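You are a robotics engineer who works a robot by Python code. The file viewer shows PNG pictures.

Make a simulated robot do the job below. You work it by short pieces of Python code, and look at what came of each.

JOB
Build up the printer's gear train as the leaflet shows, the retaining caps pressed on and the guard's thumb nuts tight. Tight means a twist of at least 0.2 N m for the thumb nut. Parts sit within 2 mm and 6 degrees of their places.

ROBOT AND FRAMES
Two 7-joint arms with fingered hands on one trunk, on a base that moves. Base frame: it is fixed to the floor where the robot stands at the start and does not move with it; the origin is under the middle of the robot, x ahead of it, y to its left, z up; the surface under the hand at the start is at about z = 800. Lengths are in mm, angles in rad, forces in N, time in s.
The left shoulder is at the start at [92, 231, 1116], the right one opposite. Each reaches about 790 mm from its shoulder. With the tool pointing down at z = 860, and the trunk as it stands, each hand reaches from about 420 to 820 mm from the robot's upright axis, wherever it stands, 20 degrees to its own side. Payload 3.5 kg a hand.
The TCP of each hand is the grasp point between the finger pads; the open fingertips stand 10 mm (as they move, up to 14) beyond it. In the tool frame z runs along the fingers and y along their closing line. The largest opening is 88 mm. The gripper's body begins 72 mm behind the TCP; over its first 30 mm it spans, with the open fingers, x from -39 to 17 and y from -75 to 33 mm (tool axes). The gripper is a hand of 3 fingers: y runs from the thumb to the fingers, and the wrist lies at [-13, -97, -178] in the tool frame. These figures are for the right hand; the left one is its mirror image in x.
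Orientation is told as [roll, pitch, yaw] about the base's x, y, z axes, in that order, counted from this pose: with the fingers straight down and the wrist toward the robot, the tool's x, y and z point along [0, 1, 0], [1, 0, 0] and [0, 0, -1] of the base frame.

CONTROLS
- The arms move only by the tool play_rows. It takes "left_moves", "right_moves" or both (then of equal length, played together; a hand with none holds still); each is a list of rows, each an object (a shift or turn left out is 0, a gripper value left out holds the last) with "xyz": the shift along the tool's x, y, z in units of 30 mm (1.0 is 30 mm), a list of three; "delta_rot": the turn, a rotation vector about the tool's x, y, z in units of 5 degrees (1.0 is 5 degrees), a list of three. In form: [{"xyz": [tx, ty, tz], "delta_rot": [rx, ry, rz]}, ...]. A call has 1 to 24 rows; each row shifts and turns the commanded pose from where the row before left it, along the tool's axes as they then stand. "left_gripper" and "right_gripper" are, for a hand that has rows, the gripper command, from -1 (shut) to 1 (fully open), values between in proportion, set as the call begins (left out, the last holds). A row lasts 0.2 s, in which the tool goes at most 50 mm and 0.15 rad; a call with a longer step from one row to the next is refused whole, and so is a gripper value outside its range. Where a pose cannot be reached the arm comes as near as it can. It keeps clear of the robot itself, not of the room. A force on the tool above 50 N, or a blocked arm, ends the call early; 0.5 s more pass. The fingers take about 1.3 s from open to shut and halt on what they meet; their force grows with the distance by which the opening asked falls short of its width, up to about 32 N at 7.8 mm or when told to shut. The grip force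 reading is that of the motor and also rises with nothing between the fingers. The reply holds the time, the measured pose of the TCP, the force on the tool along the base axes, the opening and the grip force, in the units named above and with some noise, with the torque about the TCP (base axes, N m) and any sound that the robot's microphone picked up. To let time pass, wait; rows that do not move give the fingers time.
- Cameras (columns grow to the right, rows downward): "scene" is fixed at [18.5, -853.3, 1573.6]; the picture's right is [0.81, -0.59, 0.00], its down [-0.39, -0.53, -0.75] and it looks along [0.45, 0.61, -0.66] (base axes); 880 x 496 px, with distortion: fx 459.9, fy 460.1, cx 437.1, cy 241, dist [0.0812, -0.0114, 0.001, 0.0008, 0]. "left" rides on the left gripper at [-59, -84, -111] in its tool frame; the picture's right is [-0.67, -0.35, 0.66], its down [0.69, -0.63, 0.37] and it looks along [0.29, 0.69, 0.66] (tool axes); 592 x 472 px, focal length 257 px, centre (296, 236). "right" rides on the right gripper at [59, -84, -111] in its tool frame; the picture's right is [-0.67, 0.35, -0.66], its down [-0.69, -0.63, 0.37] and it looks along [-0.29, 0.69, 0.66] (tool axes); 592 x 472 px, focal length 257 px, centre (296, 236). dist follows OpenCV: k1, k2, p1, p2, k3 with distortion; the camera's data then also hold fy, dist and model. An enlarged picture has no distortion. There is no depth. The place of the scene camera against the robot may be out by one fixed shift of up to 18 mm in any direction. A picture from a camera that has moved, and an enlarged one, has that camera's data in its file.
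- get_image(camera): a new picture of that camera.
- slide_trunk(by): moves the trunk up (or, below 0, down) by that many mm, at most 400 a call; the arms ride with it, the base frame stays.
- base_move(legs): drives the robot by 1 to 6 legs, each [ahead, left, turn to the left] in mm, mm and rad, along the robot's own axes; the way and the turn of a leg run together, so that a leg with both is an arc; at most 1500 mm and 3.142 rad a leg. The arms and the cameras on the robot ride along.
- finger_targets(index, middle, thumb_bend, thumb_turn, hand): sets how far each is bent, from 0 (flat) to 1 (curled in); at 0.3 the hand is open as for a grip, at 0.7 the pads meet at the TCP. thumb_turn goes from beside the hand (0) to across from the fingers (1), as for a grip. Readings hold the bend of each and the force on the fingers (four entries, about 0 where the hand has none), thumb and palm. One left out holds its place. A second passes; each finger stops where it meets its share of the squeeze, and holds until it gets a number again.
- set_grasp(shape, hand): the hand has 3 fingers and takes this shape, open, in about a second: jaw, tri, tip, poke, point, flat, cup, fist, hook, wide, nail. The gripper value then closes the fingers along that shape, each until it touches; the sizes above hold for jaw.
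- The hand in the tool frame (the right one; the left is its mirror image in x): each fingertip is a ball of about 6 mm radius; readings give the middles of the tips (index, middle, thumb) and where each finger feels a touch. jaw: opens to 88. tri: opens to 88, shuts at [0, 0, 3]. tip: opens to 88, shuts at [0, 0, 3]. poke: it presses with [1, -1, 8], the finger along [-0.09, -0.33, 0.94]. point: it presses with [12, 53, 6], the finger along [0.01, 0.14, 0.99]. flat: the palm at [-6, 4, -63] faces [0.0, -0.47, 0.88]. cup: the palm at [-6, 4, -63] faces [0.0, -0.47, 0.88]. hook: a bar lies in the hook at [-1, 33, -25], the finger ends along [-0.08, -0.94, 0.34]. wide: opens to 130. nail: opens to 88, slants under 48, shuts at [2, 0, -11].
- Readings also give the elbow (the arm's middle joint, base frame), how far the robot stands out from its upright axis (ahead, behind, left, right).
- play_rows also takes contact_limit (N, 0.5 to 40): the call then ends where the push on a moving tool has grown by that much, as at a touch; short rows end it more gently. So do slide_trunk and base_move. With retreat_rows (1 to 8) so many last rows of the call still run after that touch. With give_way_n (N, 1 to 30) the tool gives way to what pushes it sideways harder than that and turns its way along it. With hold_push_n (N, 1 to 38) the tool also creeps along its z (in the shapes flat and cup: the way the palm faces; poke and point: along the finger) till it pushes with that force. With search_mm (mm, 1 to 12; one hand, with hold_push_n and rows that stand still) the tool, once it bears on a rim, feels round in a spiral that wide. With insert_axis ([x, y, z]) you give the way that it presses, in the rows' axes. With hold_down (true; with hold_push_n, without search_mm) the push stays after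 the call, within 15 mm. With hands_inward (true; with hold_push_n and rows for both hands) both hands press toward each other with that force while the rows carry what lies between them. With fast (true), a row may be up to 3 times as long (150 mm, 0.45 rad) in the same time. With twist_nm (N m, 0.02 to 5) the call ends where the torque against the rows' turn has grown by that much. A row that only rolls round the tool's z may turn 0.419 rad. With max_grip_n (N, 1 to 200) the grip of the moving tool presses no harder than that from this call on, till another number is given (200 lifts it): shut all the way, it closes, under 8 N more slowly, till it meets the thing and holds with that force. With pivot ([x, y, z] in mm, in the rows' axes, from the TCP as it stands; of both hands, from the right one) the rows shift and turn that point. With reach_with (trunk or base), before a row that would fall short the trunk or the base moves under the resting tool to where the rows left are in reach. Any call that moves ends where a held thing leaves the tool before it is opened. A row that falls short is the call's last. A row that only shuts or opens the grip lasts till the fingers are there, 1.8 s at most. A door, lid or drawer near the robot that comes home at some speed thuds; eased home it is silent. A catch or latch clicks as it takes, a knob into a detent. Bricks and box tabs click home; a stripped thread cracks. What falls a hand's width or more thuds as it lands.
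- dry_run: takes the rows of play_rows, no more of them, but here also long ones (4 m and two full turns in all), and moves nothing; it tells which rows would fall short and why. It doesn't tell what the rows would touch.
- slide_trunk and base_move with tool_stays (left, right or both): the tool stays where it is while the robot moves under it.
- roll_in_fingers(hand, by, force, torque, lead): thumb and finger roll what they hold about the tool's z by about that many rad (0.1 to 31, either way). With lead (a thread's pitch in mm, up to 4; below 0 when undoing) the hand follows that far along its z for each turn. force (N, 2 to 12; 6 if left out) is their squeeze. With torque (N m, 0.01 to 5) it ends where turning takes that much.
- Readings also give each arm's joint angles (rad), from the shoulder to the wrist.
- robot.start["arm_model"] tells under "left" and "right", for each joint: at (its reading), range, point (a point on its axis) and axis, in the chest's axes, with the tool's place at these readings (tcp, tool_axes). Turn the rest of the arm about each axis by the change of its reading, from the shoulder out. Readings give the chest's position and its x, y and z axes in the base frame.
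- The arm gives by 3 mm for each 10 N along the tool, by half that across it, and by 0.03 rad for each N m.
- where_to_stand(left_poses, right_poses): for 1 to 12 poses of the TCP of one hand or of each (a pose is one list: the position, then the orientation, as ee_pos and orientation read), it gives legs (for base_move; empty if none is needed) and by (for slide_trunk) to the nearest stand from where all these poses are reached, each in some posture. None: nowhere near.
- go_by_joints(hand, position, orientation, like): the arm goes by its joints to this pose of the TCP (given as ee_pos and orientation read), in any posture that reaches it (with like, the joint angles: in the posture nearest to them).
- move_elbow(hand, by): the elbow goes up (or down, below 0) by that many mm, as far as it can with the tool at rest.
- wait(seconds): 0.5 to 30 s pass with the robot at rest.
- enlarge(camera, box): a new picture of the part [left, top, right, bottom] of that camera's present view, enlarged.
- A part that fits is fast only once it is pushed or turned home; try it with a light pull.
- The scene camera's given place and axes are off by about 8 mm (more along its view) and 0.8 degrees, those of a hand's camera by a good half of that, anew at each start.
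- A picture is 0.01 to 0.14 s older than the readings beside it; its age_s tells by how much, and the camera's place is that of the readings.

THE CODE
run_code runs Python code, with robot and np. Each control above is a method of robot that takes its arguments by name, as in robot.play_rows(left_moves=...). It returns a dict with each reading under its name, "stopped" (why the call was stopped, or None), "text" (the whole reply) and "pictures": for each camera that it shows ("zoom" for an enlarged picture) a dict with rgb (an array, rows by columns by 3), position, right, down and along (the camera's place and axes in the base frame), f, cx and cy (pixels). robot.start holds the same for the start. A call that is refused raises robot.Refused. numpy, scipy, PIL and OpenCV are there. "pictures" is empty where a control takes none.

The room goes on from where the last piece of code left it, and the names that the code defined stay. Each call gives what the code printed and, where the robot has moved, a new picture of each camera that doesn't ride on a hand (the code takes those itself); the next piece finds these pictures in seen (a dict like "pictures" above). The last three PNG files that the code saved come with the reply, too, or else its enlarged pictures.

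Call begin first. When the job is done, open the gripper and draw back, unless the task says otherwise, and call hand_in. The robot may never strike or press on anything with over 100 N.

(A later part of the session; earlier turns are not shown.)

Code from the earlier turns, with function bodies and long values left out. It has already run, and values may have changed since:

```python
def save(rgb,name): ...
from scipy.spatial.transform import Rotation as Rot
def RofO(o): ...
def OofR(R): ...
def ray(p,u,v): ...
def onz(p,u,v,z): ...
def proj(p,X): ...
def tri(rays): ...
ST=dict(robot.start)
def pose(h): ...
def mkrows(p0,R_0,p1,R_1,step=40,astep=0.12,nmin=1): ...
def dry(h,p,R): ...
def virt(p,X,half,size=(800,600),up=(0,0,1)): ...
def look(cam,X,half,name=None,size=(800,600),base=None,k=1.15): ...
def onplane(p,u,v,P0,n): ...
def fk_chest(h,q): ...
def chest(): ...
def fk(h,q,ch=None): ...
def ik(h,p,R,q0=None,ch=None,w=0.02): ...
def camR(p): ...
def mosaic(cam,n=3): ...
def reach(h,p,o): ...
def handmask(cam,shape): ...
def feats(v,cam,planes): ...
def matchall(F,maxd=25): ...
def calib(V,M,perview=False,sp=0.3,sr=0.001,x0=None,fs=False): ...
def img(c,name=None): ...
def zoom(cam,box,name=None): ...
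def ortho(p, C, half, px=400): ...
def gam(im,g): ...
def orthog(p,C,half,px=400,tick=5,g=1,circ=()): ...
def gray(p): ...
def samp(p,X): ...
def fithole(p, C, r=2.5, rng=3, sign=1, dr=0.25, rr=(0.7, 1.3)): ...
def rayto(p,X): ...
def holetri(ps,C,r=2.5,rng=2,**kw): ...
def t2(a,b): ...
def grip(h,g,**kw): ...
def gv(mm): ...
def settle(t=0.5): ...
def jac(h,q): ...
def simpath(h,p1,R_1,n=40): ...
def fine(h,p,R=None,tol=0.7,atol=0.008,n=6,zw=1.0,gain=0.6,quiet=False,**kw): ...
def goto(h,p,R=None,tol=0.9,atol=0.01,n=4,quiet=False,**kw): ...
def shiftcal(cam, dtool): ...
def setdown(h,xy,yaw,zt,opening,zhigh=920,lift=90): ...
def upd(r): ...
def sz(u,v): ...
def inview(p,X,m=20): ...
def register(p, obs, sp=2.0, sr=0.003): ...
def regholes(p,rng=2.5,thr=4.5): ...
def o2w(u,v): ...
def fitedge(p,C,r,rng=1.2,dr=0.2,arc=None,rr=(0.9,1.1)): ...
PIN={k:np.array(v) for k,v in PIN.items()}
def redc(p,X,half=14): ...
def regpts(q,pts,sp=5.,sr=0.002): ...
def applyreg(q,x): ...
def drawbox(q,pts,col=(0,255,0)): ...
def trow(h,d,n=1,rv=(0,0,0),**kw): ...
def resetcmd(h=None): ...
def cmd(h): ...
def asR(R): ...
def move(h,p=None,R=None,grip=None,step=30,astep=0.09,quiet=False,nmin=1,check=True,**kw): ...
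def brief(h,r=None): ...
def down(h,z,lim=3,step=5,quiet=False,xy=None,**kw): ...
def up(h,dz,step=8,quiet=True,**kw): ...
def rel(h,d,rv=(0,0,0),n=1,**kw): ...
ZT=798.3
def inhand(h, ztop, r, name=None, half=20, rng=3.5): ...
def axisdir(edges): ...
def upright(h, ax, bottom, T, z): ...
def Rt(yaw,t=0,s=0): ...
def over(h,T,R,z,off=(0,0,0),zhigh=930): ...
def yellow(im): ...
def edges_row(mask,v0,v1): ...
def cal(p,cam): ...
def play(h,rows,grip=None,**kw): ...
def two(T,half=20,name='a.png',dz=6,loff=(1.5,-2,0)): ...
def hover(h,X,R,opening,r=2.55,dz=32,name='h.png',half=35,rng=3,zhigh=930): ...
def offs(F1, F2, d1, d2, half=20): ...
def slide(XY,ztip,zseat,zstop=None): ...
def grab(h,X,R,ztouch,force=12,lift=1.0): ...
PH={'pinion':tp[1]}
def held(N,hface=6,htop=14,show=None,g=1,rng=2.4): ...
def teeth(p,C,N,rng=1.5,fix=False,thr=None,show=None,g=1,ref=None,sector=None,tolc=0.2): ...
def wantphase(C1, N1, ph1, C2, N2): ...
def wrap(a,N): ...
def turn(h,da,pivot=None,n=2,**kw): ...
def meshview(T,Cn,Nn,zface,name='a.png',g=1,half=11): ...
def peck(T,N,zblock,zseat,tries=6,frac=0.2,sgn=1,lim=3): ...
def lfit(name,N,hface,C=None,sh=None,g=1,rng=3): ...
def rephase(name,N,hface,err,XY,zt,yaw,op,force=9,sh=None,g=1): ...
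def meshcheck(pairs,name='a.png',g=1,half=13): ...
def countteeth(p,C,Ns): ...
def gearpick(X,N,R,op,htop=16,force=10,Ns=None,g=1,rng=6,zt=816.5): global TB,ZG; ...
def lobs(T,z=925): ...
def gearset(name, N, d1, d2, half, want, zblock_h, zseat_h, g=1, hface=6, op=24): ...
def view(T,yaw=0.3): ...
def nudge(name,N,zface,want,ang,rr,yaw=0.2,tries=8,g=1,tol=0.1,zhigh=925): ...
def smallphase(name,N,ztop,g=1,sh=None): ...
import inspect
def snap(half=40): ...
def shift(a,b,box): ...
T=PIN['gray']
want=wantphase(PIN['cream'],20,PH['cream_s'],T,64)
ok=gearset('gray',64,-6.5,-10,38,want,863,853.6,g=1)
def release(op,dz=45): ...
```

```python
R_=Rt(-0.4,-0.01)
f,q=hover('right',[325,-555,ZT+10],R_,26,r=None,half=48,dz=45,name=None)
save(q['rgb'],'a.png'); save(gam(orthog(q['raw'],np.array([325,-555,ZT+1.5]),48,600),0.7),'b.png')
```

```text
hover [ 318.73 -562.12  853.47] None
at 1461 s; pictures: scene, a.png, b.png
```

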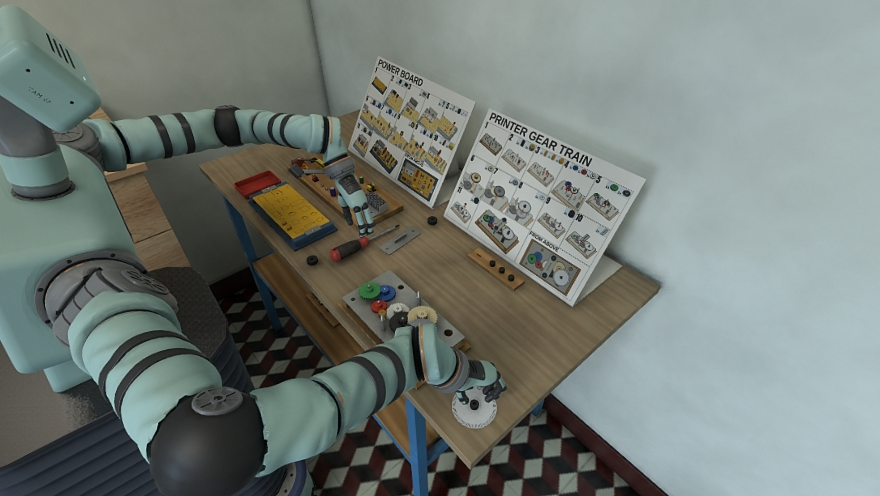

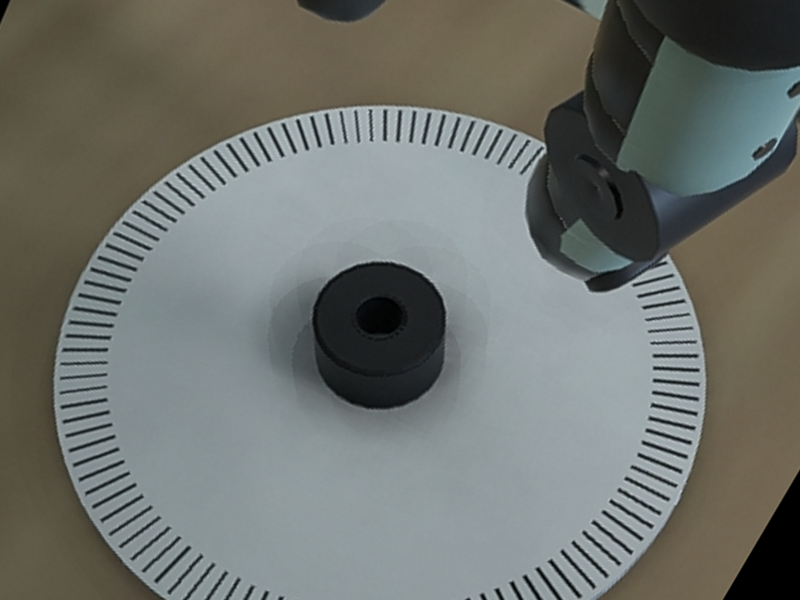

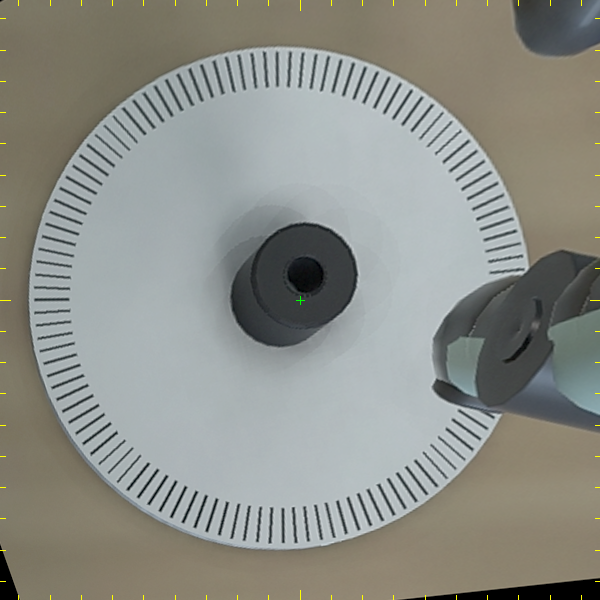

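```python
grab('right',np.array([325.3,-552.1,ZT+10]),R_,812,force=7,lift=-0.8); ZG=cmd('right')[0][2]+0.8
ims=[snap(46)]
up('right',7,step=2); settle(); upd(robot.wait(seconds=1)); ims.append(snap(46))
upd(robot.wait(seconds=5)); ims.append(snap(46)); print(ST['right_fingertips'],ST['right_touch']); brief('right')
save(np.hstack(ims),'a.png')
```

```text
touch 811.8069557410814 [None, None, [3.1, -22.4, 10.0]]
right pos=[ 325.5 -551.1  811.9] cmd=[ 325.3 -552.1  811. ] o=[0.003, -0.005, -0.403] F=[0.7 0.1 2.9] open=9.2 gf=6.8 q=[ 0.7  1.7 -1.   1.9  1.1 -0.8  1.5] stop=None
[[7.6, 11.3, 3.1], [-6.7, 13.2, 3.7], [0.2, -9.8, 2.9]] [[4.7, 7.8, 3.2], [-4.4, 9.5, 4.4], [0.9, -7.9, 5.8]]
[[6.4, 9.0, 2.8], [-8.2, 12.0, 3.3], [-1.2, -9.7, 1.4]] [[3.6, 6.4, 3.1], [-4.9, 8.4, 2.6], [-1.9, -5.8, 3.4]]
right pos=[ 326.4 -553.4  817.2] cmd=[ 325.3 -552.1  818. ] o=[0.004, -0.008, -0.402] F=[ 0.9 -0.7  0.5] open=8.3 gf=6.7 q=[ 0.7  1.7 -1.   1.9  1.1 -0.8  1.5] stop=None
at 1476 s; pictures: scene, a.png
```

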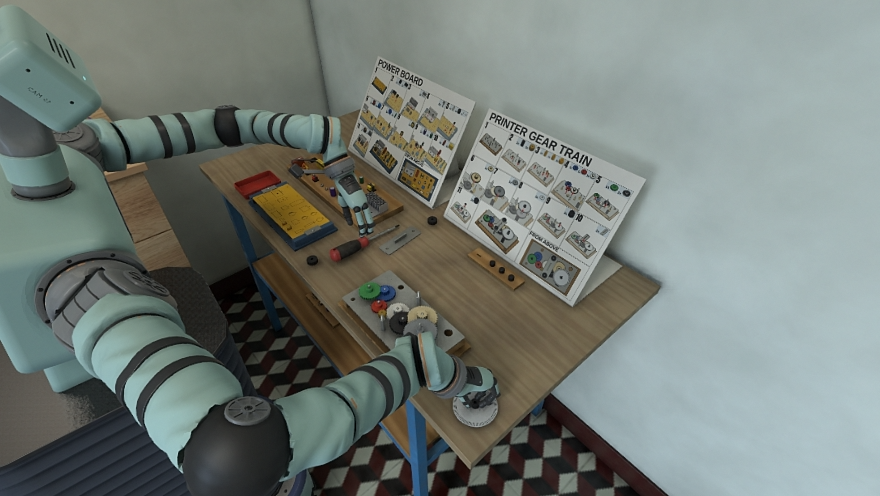

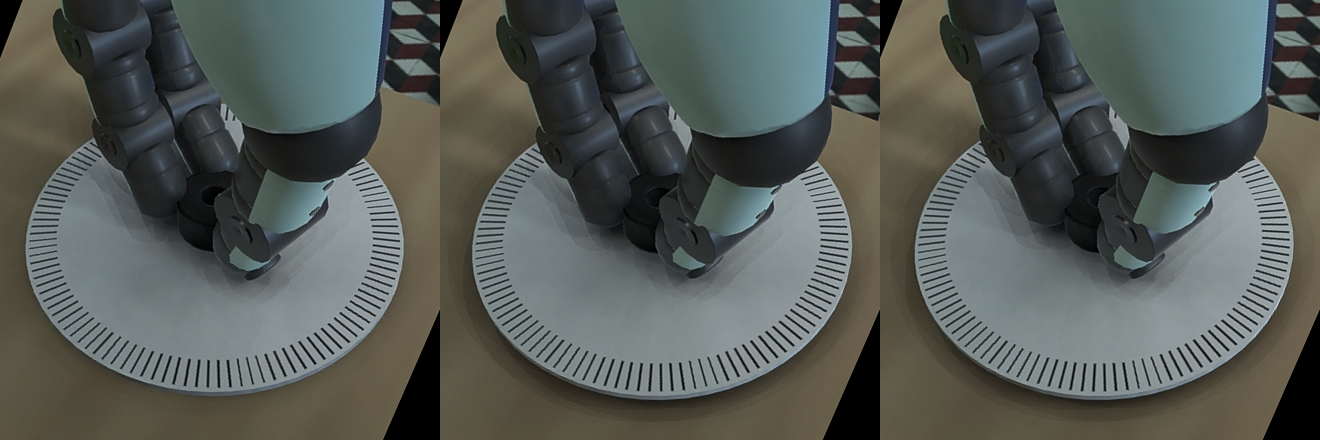

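```python
R_=Rt(0.2,-0.01)
up('right',930-cmd('right')[0][2],step=10)
XY=T[:2]+[0.2,-0.3]
move('right',[*XY,930],R_,step=16,quiet=True)
down('right',T[2]+(ZG-ZT)+12,lim=2,step=4,xy=XY); settle()
F1,F2=two(T,48,'a.png',-3)
```

```text
right pos=[ 317.5 -401.2  910.9] cmd=[ 317.4 -401.7  911.1] o=[-0.001, -0.009, 0.198] F=[-0.3  0.5 -0.3] open=9.3 gf=6.8 q=[ 0.9  1.8 -0.9  2.2  1.5 -0.8  0.9] stop=None
at 1483 s; pictures: scene, a.png
```

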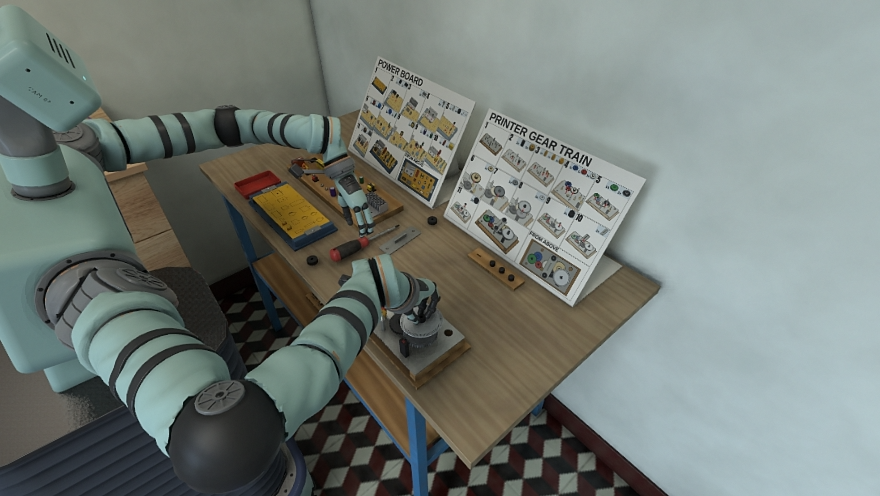

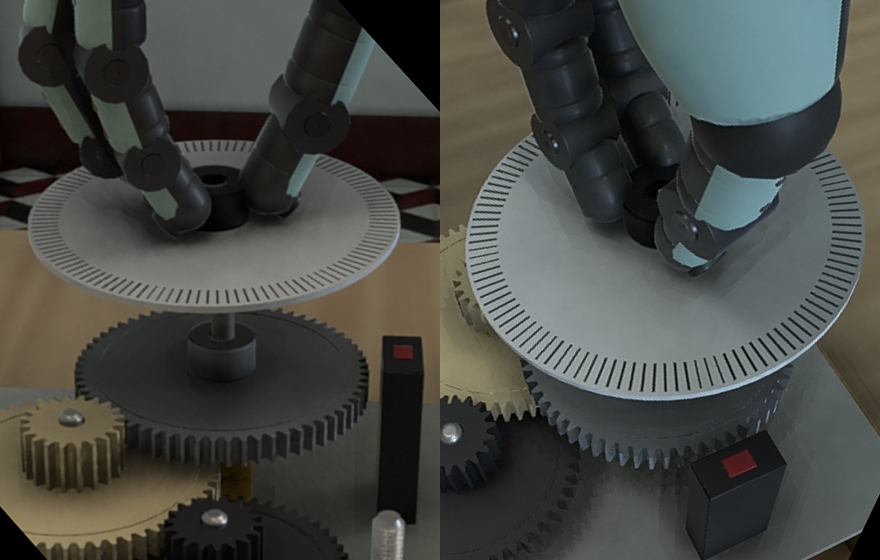

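```python
o=offs(F1,F2,-8.5,6.5,48); XY=cmd('right')[0][:2]-o
move('right',[*XY,T[2]+(ZG-ZT)+6],quiet=True); settle()
F1,F2=two(T,48,'a.png',-3)
```

```text
offset [ 2.21 -2.36]
at 1485 s; pictures: scene, a.png
```

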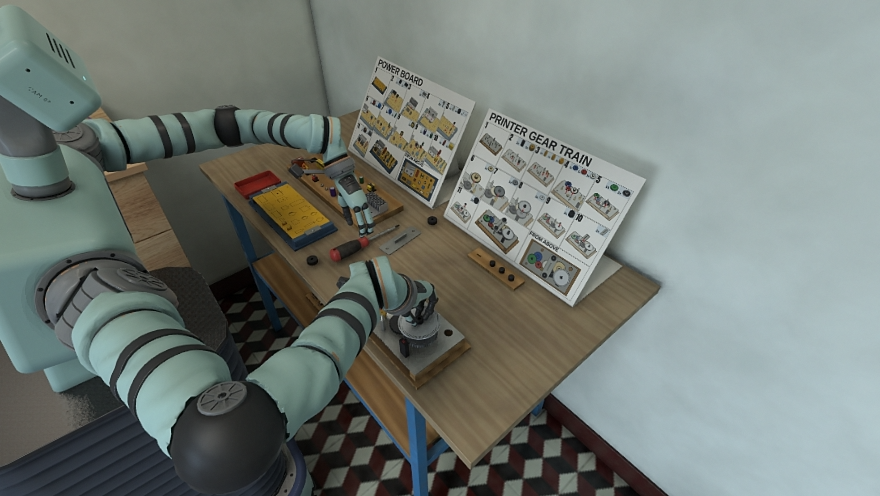

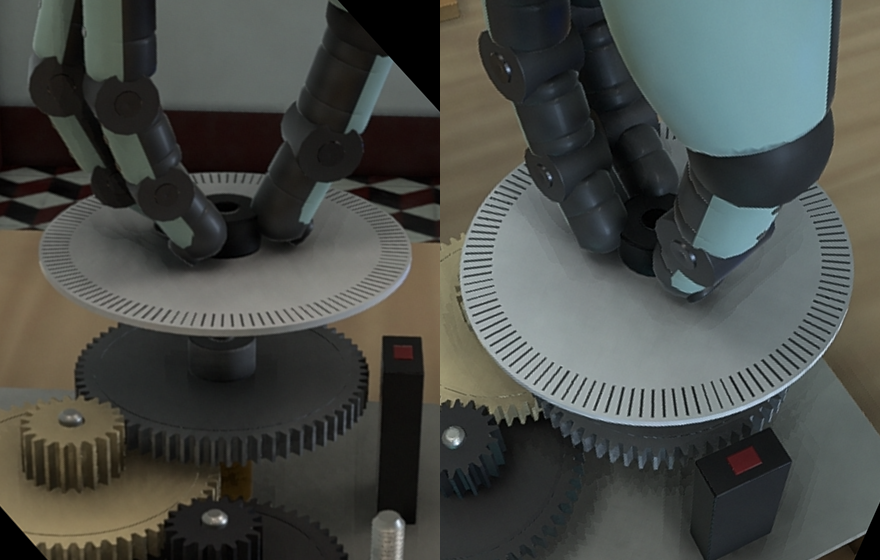

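```python
o=offs(F1,F2,2.5,-6,48)*0.7; XY=cmd('right')[0][:2]-o
dz=ZG-ZT
move('right',[*XY,T[2]+dz+4],quiet=True); settle()
r=down('right',T[2]+dz-7,lim=3,step=1,xy=XY)
if not r['stopped']:
    r=down('right',867.6+dz-4,lim=5,step=0.8,xy=XY); print('seat error',cmd('right')[0][2]-867.6-dz)
F1,F2=two(T,48,'a.png',-10)
```

```text
offset [-0.8   1.73]
right pos=[ 315.5 -400.6  890.8] cmd=[ 315.8 -400.5  892.1] o=[-0.001, -0.01, 0.199] F=[0.  1.3 0.2] open=9.0 gf=6.8 q=[ 0.9  1.8 -0.9  2.2  1.4 -0.8  1. ] stop=None
right pos=[ 316.  -399.7  883.1] cmd=[ 315.8 -400.5  883.1] o=[-0.001, -0.01, 0.198] F=[0.4 1.8 2.7] open=10.0 gf=7.6 q=[ 0.8  1.8 -0.9  2.2  1.3 -0.8  1. ] stop=stopped in row 14 (right hand): the force on the tool changed by as much as
seat error 1.9930442589185304
at 1492 s; pictures: scene, a.png
```

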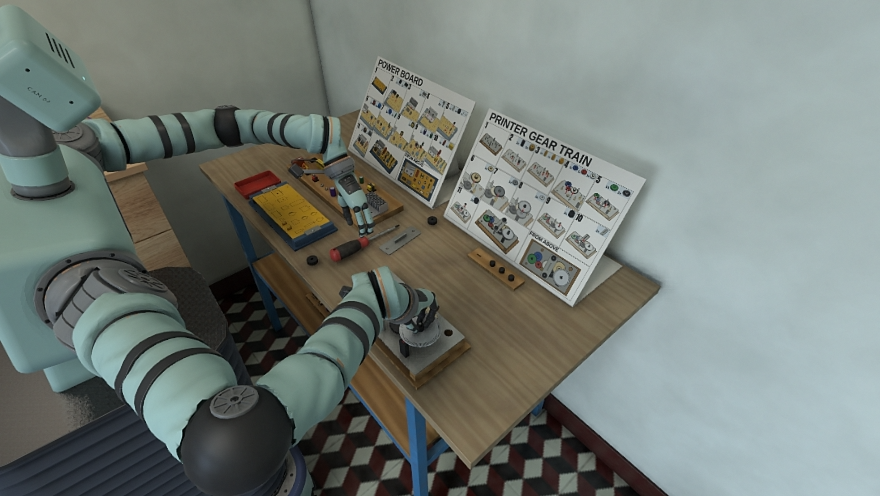

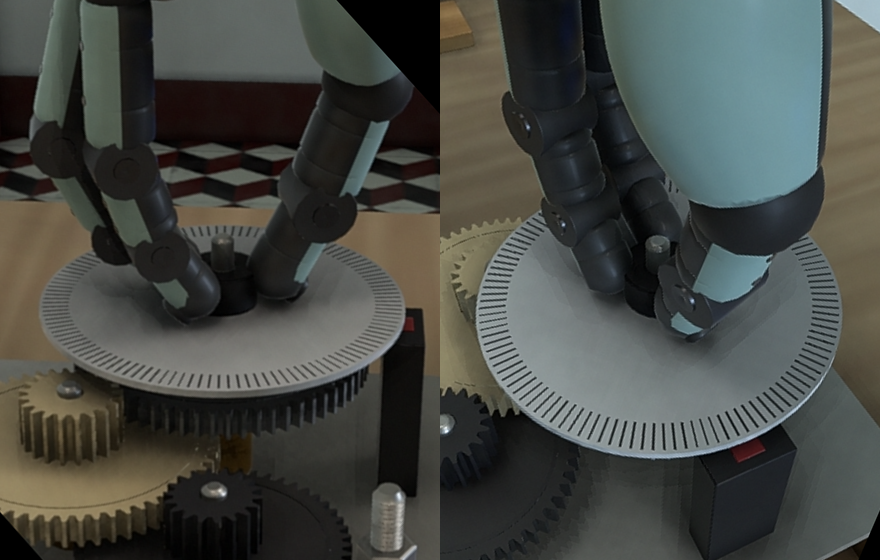

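```python
rel('right',(0,0,0.8))
release(22,dz=35)
up('right',935-cmd('right')[0][2],step=10)
q=look('left',np.array([310,-401,865.]),55,'a.png',(800,560))
R_=Rt(0.3,0)
f,q=hover('right',[594,-337,815],R_,26,r=None,half=60,dz=60,name=None,zhigh=935)
save(q['rgb'],'b.png')
```

```text
hover [ 593.81 -346.6   875.07] None
at 1509 s; pictures: scene, a.png, b.png
```

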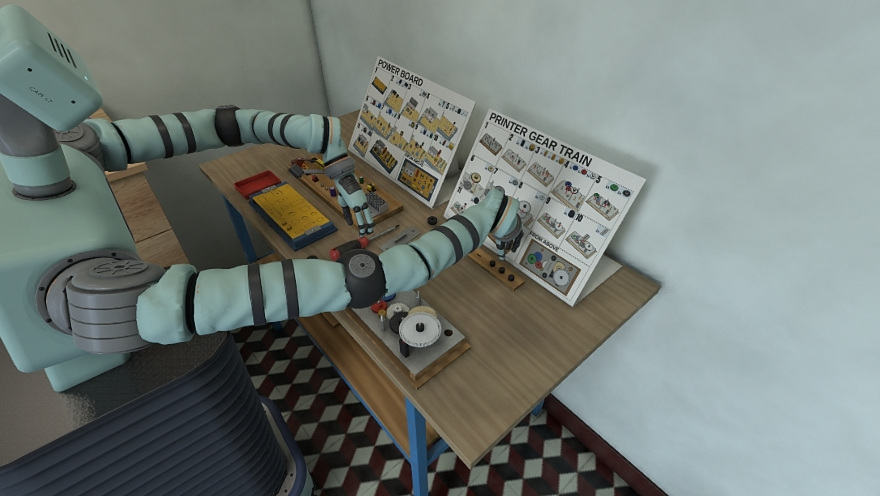

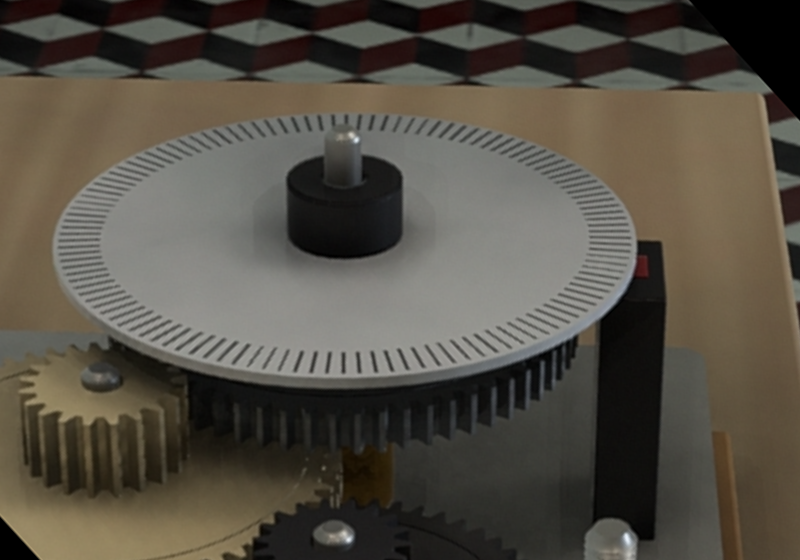

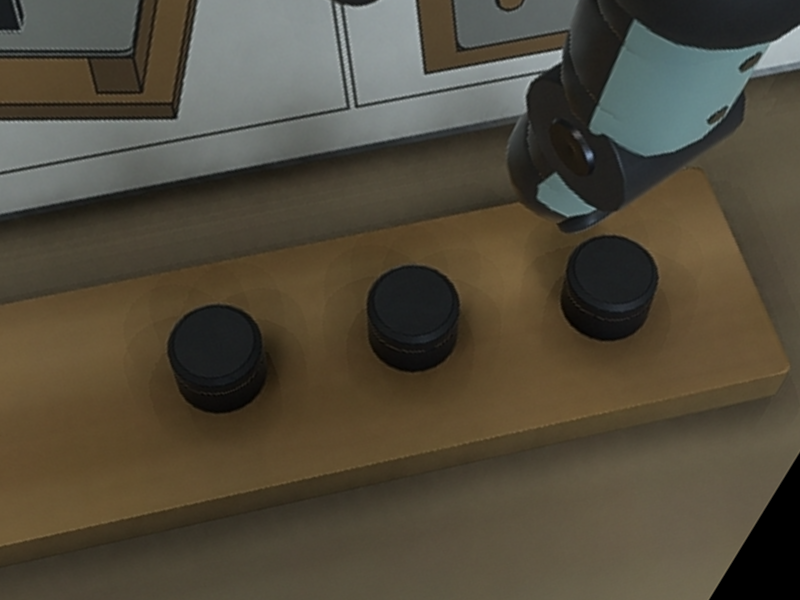

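```python
sc=seen['scene']
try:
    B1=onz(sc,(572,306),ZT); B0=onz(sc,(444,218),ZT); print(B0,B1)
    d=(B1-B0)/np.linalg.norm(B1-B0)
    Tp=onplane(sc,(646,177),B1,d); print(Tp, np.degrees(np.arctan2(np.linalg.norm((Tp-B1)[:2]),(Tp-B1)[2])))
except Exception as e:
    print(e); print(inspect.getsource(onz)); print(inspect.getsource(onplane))
save(gam(orthog(q['raw'],np.array([594,-337,817.5]),45,900),0.6),'b.png')
```

```text
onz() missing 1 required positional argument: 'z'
at 1509 s; pictures: b.png
```

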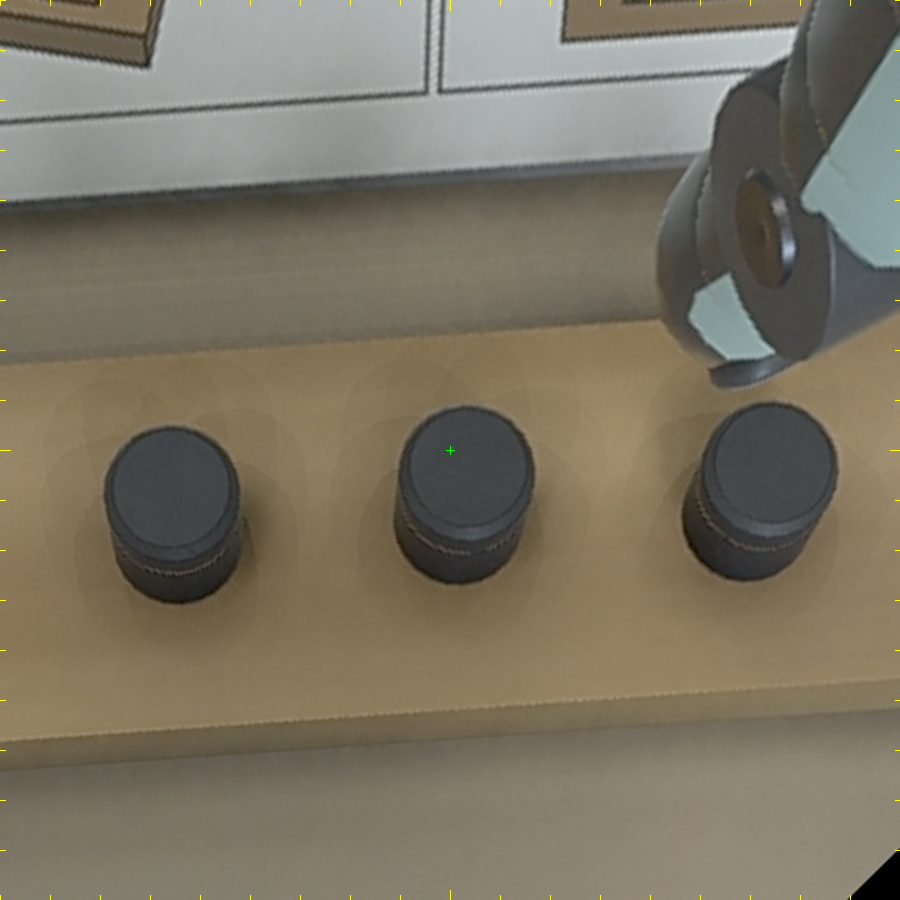

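```python
def cappick(X,R,force=8,zt=820):
    global ZG
    if ST['right_shape']!='tri': upd(robot.set_grasp(shape='tri',hand='right'))
    f,q=hover('right',[X[0],X[1],817.0],R,22,r=None,half=20,dz=32,name=None,zhigh=935)
    f=fithole(q['raw'],[X[0],X[1],816.5],6.7,3,rr=(0.95,1.05)); print(f)
    im=orthog(q['raw'],f[0],15,440,circ=[f[1]],g=0.6)
    return f,im
R_=Rt(0.4,-0.07)
f,im=cappick((590.2,-309.2),R_); save(im,'a.png')
```

```text
hover [ 591.02 -318.62  849.02] None
(array([ 588.7, -309.6,  816.5]), np.float64(6.95125), np.float32(4.399821))
at 1517 s; pictures: scene, a.png
```

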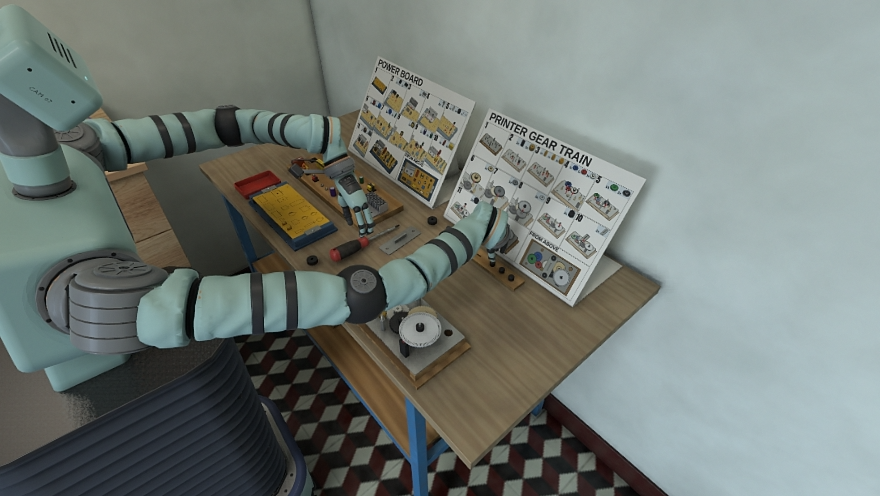

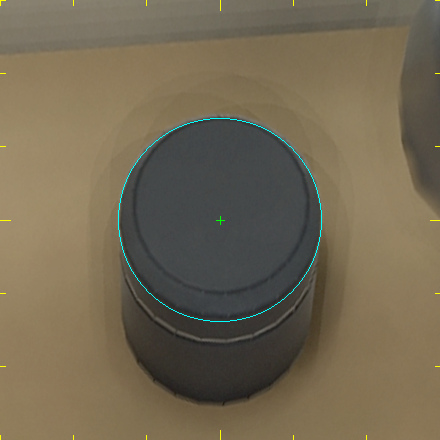

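```python
grab('right',f[0],R_,820,force=8,lift=0.3); ZG=cmd('right')[0][2]
a=snap(22)
r=up('right',18,step=2,contact_limit=4); print(r['stopped']); settle(); brief('right')
save(gam(np.hstack([a,snap(22)]),0.7),'a.png')
```

```text
touch 818.6970380019256 [None, None, [-1.6, -19.1, 10.0]]
right pos=[ 588.9 -310.2  819.6] cmd=[ 588.7 -309.6  819. ] o=[0.0, -0.071, 0.398] F=[-0.2 -0.9  0.8] open=8.1 gf=8.0 q=[ 1.3  0.7 -0.8  0.7  1.6 -0.9 -0.1] stop=None
[[7.5, 9.5, 3.0], [-7.8, 10.2, 2.8], [0.9, -8.6, 2.0]] [[4.3, 6.6, 1.9], [-5.6, 6.7, 2.8], [0.2, -5.6, 2.7]]
None
right pos=[ 587.1 -310.6  837.9] cmd=[ 588.6 -309.7  837.2] o=[0.0, -0.071, 0.398] F=[-0.3  0.1  0.1] open=8.2 gf=7.5 q=[ 1.3  0.7 -0.8  0.7  1.6 -1.  -0. ] stop=None
at 1527 s; pictures: scene, a.png
```

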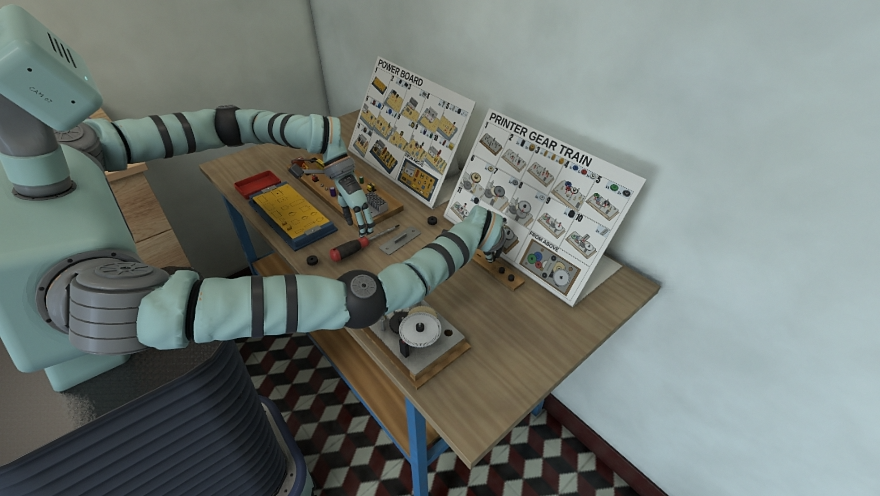

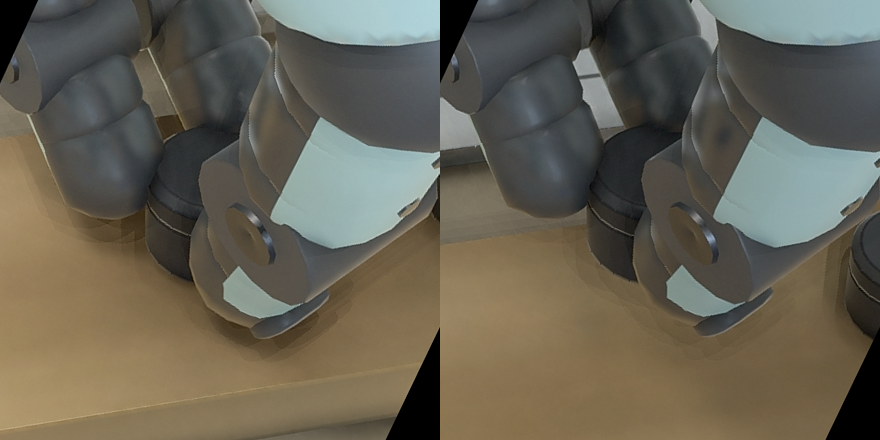

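```python
T=PIN['gray']; R_=Rt(0.3,-0.07); CZ=12.0
up('right',935-cmd('right')[0][2],step=10)
XY=T[:2]+[-0.3,0.3]
move('right',[*XY,935],R_,step=18,quiet=True)
down('right',T[2]+CZ+8,lim=2,step=4,xy=XY); settle()
F1,F2=two(T,18,'a.png',5); save(gam(np.hstack([F1['rgb'],F2['rgb']]),0.65),'a.png')
```

```text
right pos=[ 317.9 -404.1  904.4] cmd=[ 317.  -401.4  905.4] o=[0.002, -0.073, 0.303] F=[ 0.1 -0.5  0.1] open=7.8 gf=7.7 q=[ 0.7  1.8 -0.7  2.1  1.5 -0.7  0.7] stop=None
at 1540 s; pictures: scene, a.png
```

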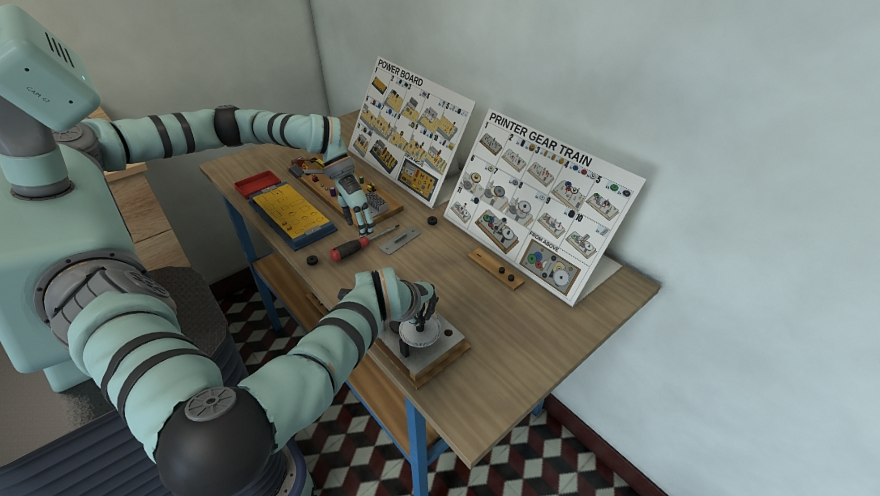

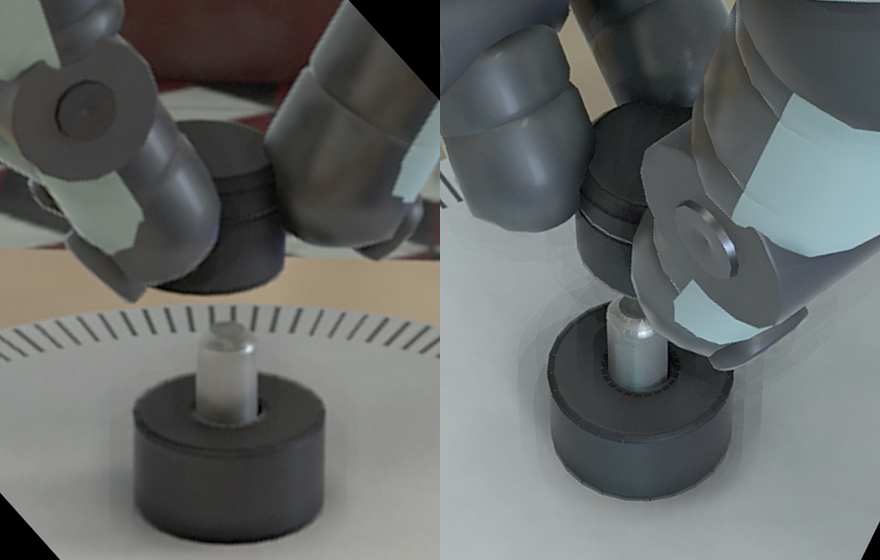

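```python
def tilt(dt,ds=0,zp=9.5):
    p,R=cmd('right'); R2=R@Rot.from_rotvec([dt,ds,0]).as_matrix(); piv=p+R@[0,0,zp]
    return piv-R2@[0,0,zp],R2
def tw(T,half=18,dz=5,g=0.65):
    global F1,F2
    F1,F2=two(T,half,'a.png',dz); save(gam(np.hstack([F1['rgb'],F2['rgb']]),g),'a.png')
o=offs(F1,F2,-27,28,18)*0.85
p,R2=tilt(-0.08); p[:2]-=o; p[2]-=2
move('right',p,R2); settle(); tw(T)
```

```text
offset [ 2.66 -2.95]
right pos=[ 313.9 -400.   902. ] cmd=[ 314.  -399.1  903.3] o=[-0.003, -0.153, 0.305] F=[-0.4  0.9 -0.4] open=7.9 gf=8.0 q=[ 0.6  1.9 -0.7  2.2  1.2 -0.5  0.9] stop=None
at 1541 s; pictures: scene, a.png
```

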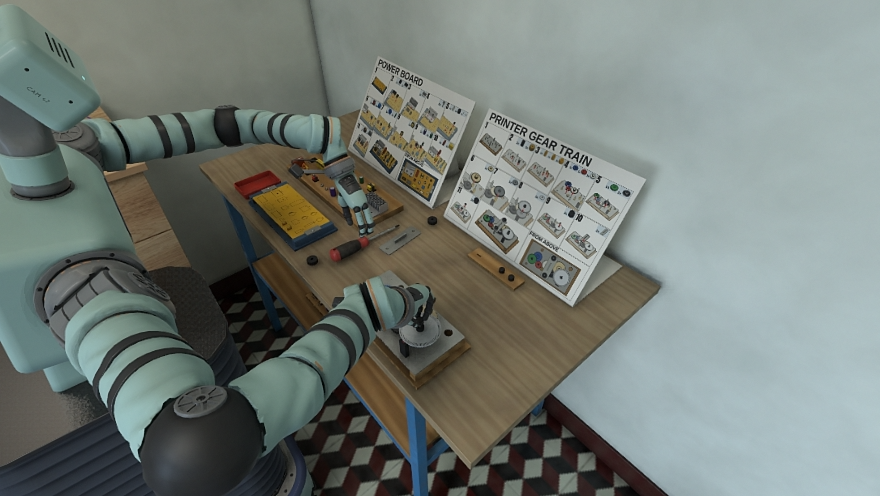

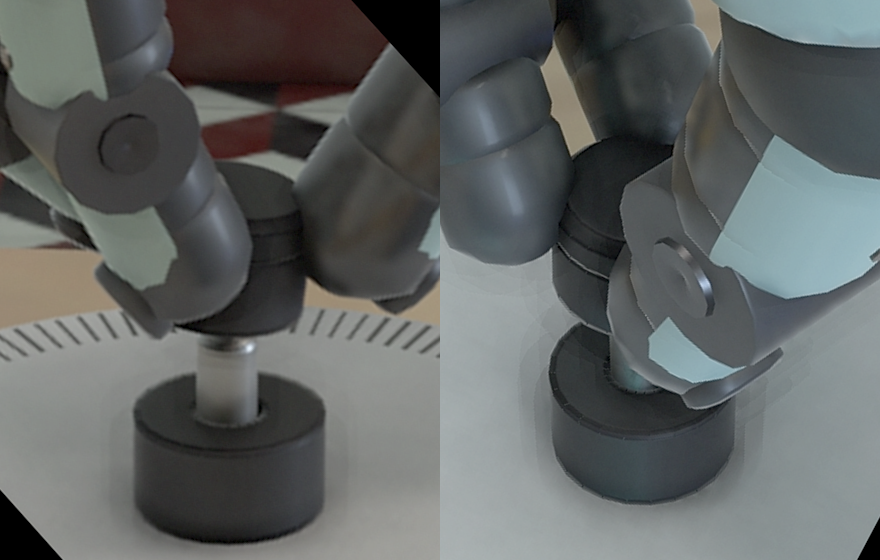

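```python
o=offs(F1,F2,-8,2,18)*0.8
p,R2=tilt(0,-0.04); p[:2]-=o; p[2]-=1
move('right',p,R2); settle(); XY=cmd('right')[0][:2]
r=down('right',884,lim=4,step=0.7,xy=XY); print(r['text'][-400:]); tw(T,18,0)
```

```text
offset [ 0.71 -0.31]
right pos=[ 313.6 -398.7  901.6] cmd=[ 313.3 -398.5  902.3] o=[-0.04, -0.15, 0.305] F=[-0.1  1.1 -0.5] open=7.9 gf=7.6 q=[ 0.6  1.8 -0.7  2.2  1.2 -0.6  0.9] stop=None
right pos=[ 315.6 -399.5  894. ] cmd=[ 313.3 -398.5  894. ] o=[-0.04, -0.15, 0.305] F=[ 1.9 -1.   2. ] open=8.1 gf=7.4 q=[ 0.6  1.8 -0.7  2.2  1.1 -0.6  1. ] stop=stopped in row 16 (right hand): the force on the tool changed by as much as
up): [-184.0, 271.0]
robot x, y, heading: [-161.2, -50.4, -0.003]
stands out: [554.0, 265.0, 338.0, 605.0]
chest position: [-126.8, -52.8, 1104.3]
chest axes: [[0.9806, 0.0007, -0.1959], [-0.0003, 1.0, 0.0016], [0.1959, -0.0015, 0.9806]]
stopped in row 16 (right hand): the force on the tool changed by as much as was asked; the commanded pose now lies on the row's line, as far along as the tool got
at 1545 s; pictures: scene, a.png
```

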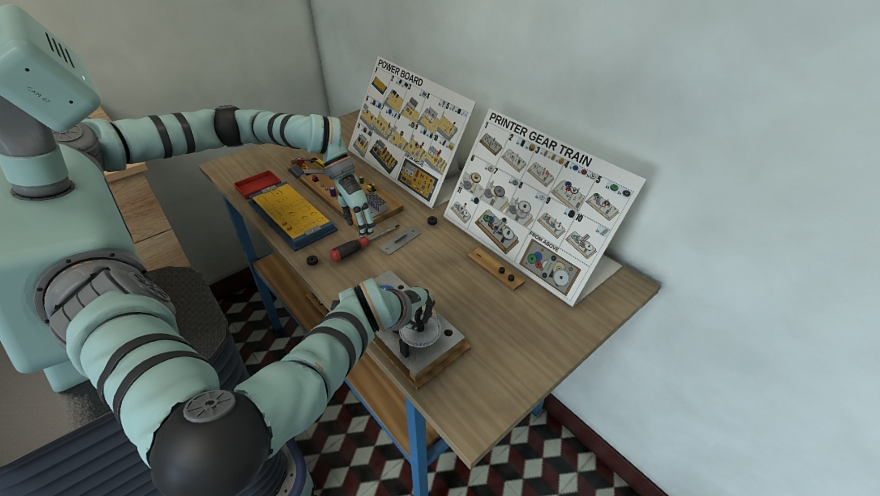

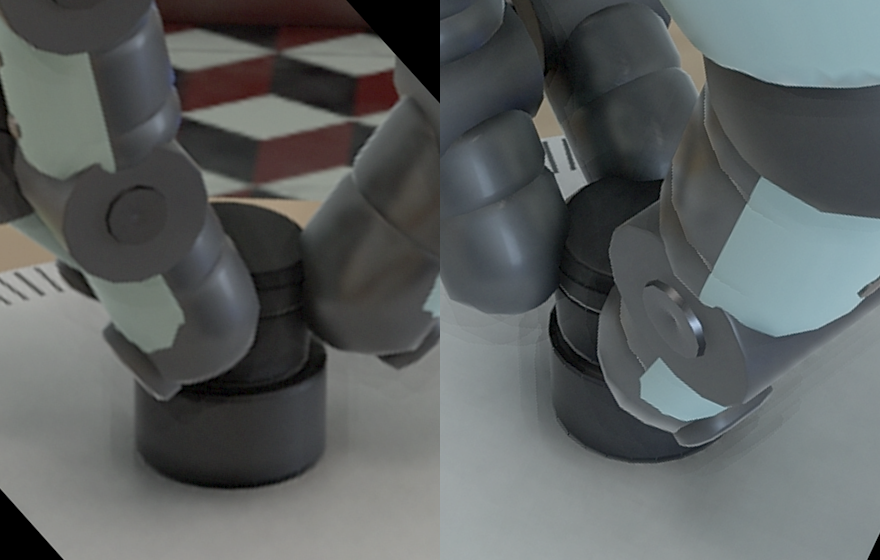

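```python
release(18,dz=28)
up('right',935-cmd('right')[0][2],step=10)
move('right',[T[0],T[1],935],Rt(0.1,0),quiet=True)
print(ST['right_elbow'],ST['right_joint angles'])
upd(robot.set_grasp(shape='poke',hand='right'))
capA=look('left',T+[1.5,-2,-3],18,size=(440,560),k=1.45)['rgb']; save(gam(capA,0.6),'a.png')
```

```text
[-17.0, -578.7, 1166.4] [0.784, 1.792, -0.651, 2.176, 1.529, -1.007, 1.059]
at 1553 s; pictures: scene, a.png
```

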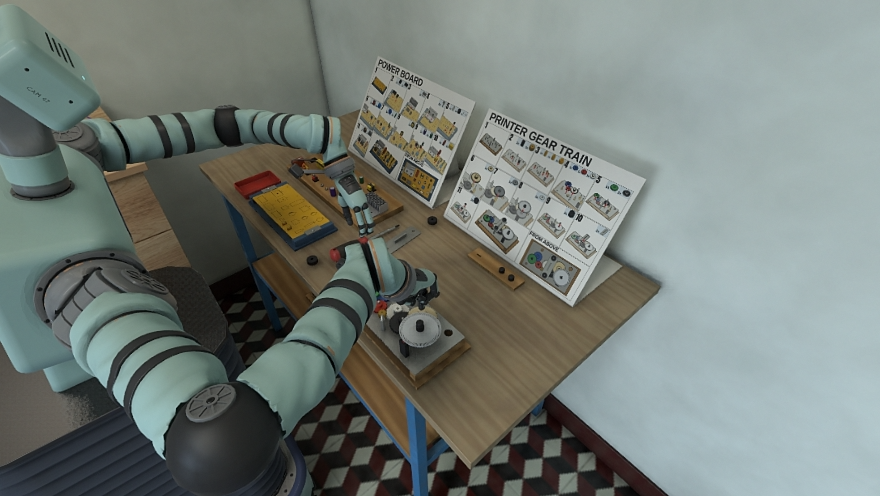

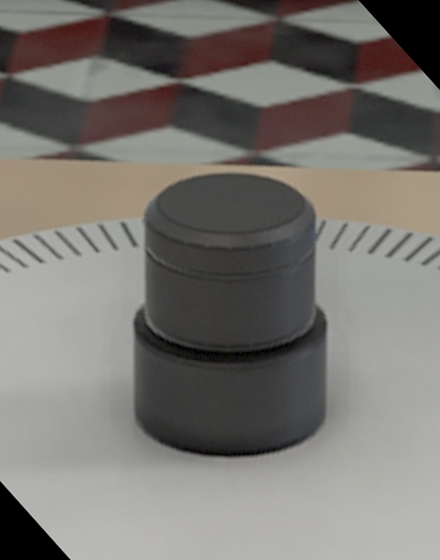

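```python
def heard(r): return [l for l in r['text'].split('\n') if 'heard' in l or 'sound' in l]
def press(T,ztop,yaw=0.1,forces=(8,14,20),zhigh=935,shift=(0,0)):
    if ST['right_shape']!='poke': upd(robot.set_grasp(shape='poke',hand='right'))
    R=Rt(yaw,0); zt=ztop+12.5
    r=over('right',T[:2]+np.array(shift),R,zt+6,(2.3,1.5,0),zhigh=zhigh); assert not r['stopped']; XY=cmd('right')[0][:2]
    r=down('right',zt-6,lim=2,step=0.8,xy=XY,quiet=True); print('touch',round(cmd('right')[0][2],1),heard(r),ST['right_touch']); assert r['stopped']
    F=2
    for Fn in forces:
        r=down('right',cmd('right')[0][2]-9,lim=max(1,Fn-F),step=0.5,xy=XY,quiet=True); h=heard(r)
        w=robot.wait(seconds=0.5); upd(w); F=ST['right_wrist_force'][2]; h+=heard(w)
        print(Fn,round(cmd('right')[0][2],1),np.round(ST['right_wrist_force'],1),h,ST['right_touch'])
        if h: break
    return bool(h)
ok=press(T,888.6,shift=(-0.7,0.7))
capB=look('left',T+[1.5,-2,-3],18,size=(440,560),k=1.45)['rgb']; save(gam(np.hstack([capA,capB]),0.6),'a.png')
```

```text
right pos=[ 315.7 -402.9  904.8] cmd=[ 315.3 -403.1  906.7] o=[0.0, -0.002, 0.102] F=[-0.6  0.   0.8] open=0.0 gf=0.2 q=[ 0.7  1.8 -0.7  2.2  1.4 -1.   1.1] stop=None
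Traceback (most recent call last):
  File "code170", line 14, in <module>
    ok=press(T,888.6,shift=(-0.7,0.7))
  File "code170", line 6, in press
    r=down('right',zt-6,lim=2,step=0.8,xy=XY,quiet=True); print('touch',round(cmd('right')[0][2],1),heard(r),ST['right_touch']); assert r['stopped']
                                                                                                             ~~^^^^^^^^^^^^^^^
KeyError: 'right_touch'
at 1558 s; pictures: scene
```

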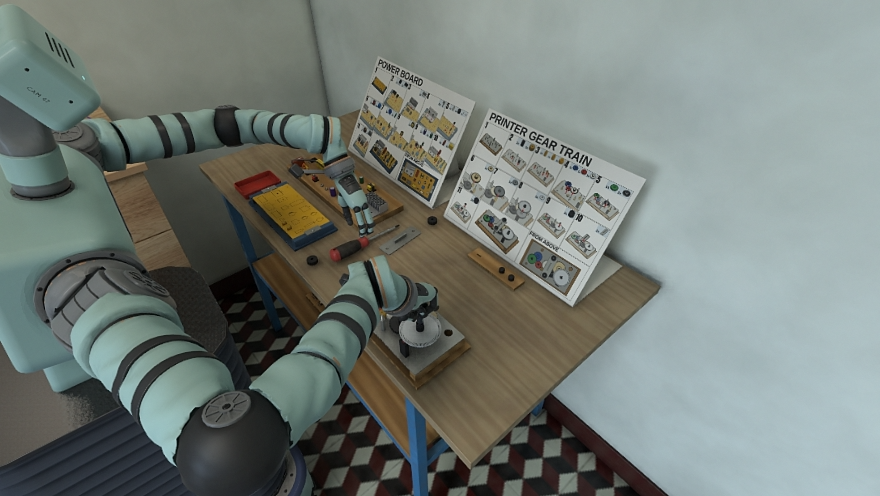

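```python
brief('right'); print(r['stopped']); tw(T,18,4)
```

```text
right pos=[ 315.7 -404.3  901.5] cmd=[ 315.3 -403.1  901.5] o=[0.002, -0.002, 0.102] F=[-0.1 -0.4 -0.6] open=0.0 gf=0.0 q=[ 0.7  1.8 -0.7  2.2  1.4 -0.9  1.1] stop=stopped in row 8 (right hand): the force on the tool changed by as much as 
stopped in row 16 (right hand): the force on the tool changed by as much as was asked; the commanded pose now lies on the row's line, as far along as the tool got
at 1558 s; pictures: a.png
```

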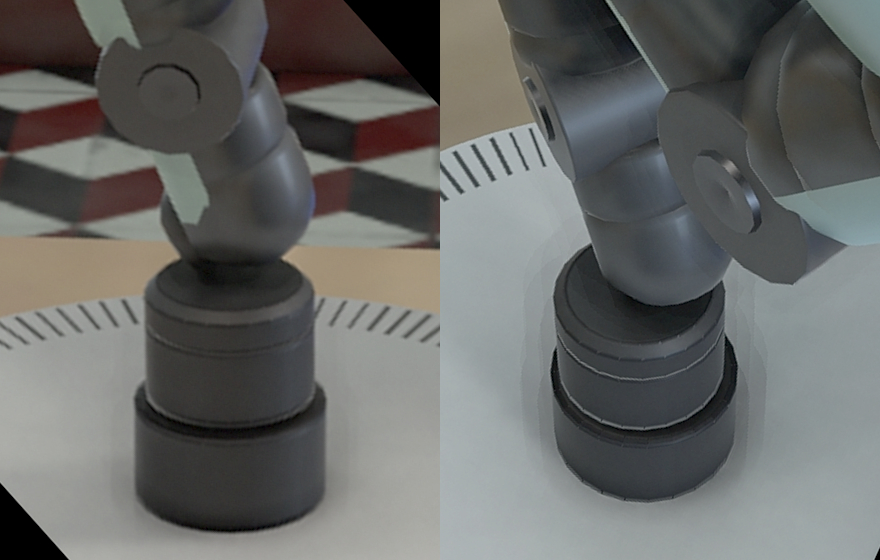

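```python
def push(forces=(8,14,20)):
    XY=cmd('right')[0][:2]; F=0; hs=[]
    for Fn in forces:
        r=down('right',cmd('right')[0][2]-10,lim=max(1,Fn-F),step=0.5,xy=XY,quiet=True); h=heard(r)
        w=robot.wait(seconds=0.5); upd(w); F=ST['right_wrist_force'][2]; h+=heard(w)
        print(Fn,round(cmd('right')[0][2],1),np.round(ST['right_wrist_force'],1),h,ST.get('right_touch')); hs+=h
        if h: break
    return bool(hs)
rel('right',(0.2,1.8,0.5)); settle()
ok=push()
capB=look('left',T+[1.5,-2,-3],18,size=(440,560),k=1.45)['rgb']; save(gam(np.hstack([capA,capB]),0.6),'a.png')
```

```text
8 901.9 [0.3 0.1 0.9] [] [[4.1, 3.1, 9.3], None, None]
14 902.1 [-0.7  0.3  3.7] [] [[2.8, 4.3, 8.8], None, None]
20 902.1 [1.2 0.8 2.6] [] [[3.6, 3.3, 8.6], None, None]
at 1571 s; pictures: scene, a.png
```

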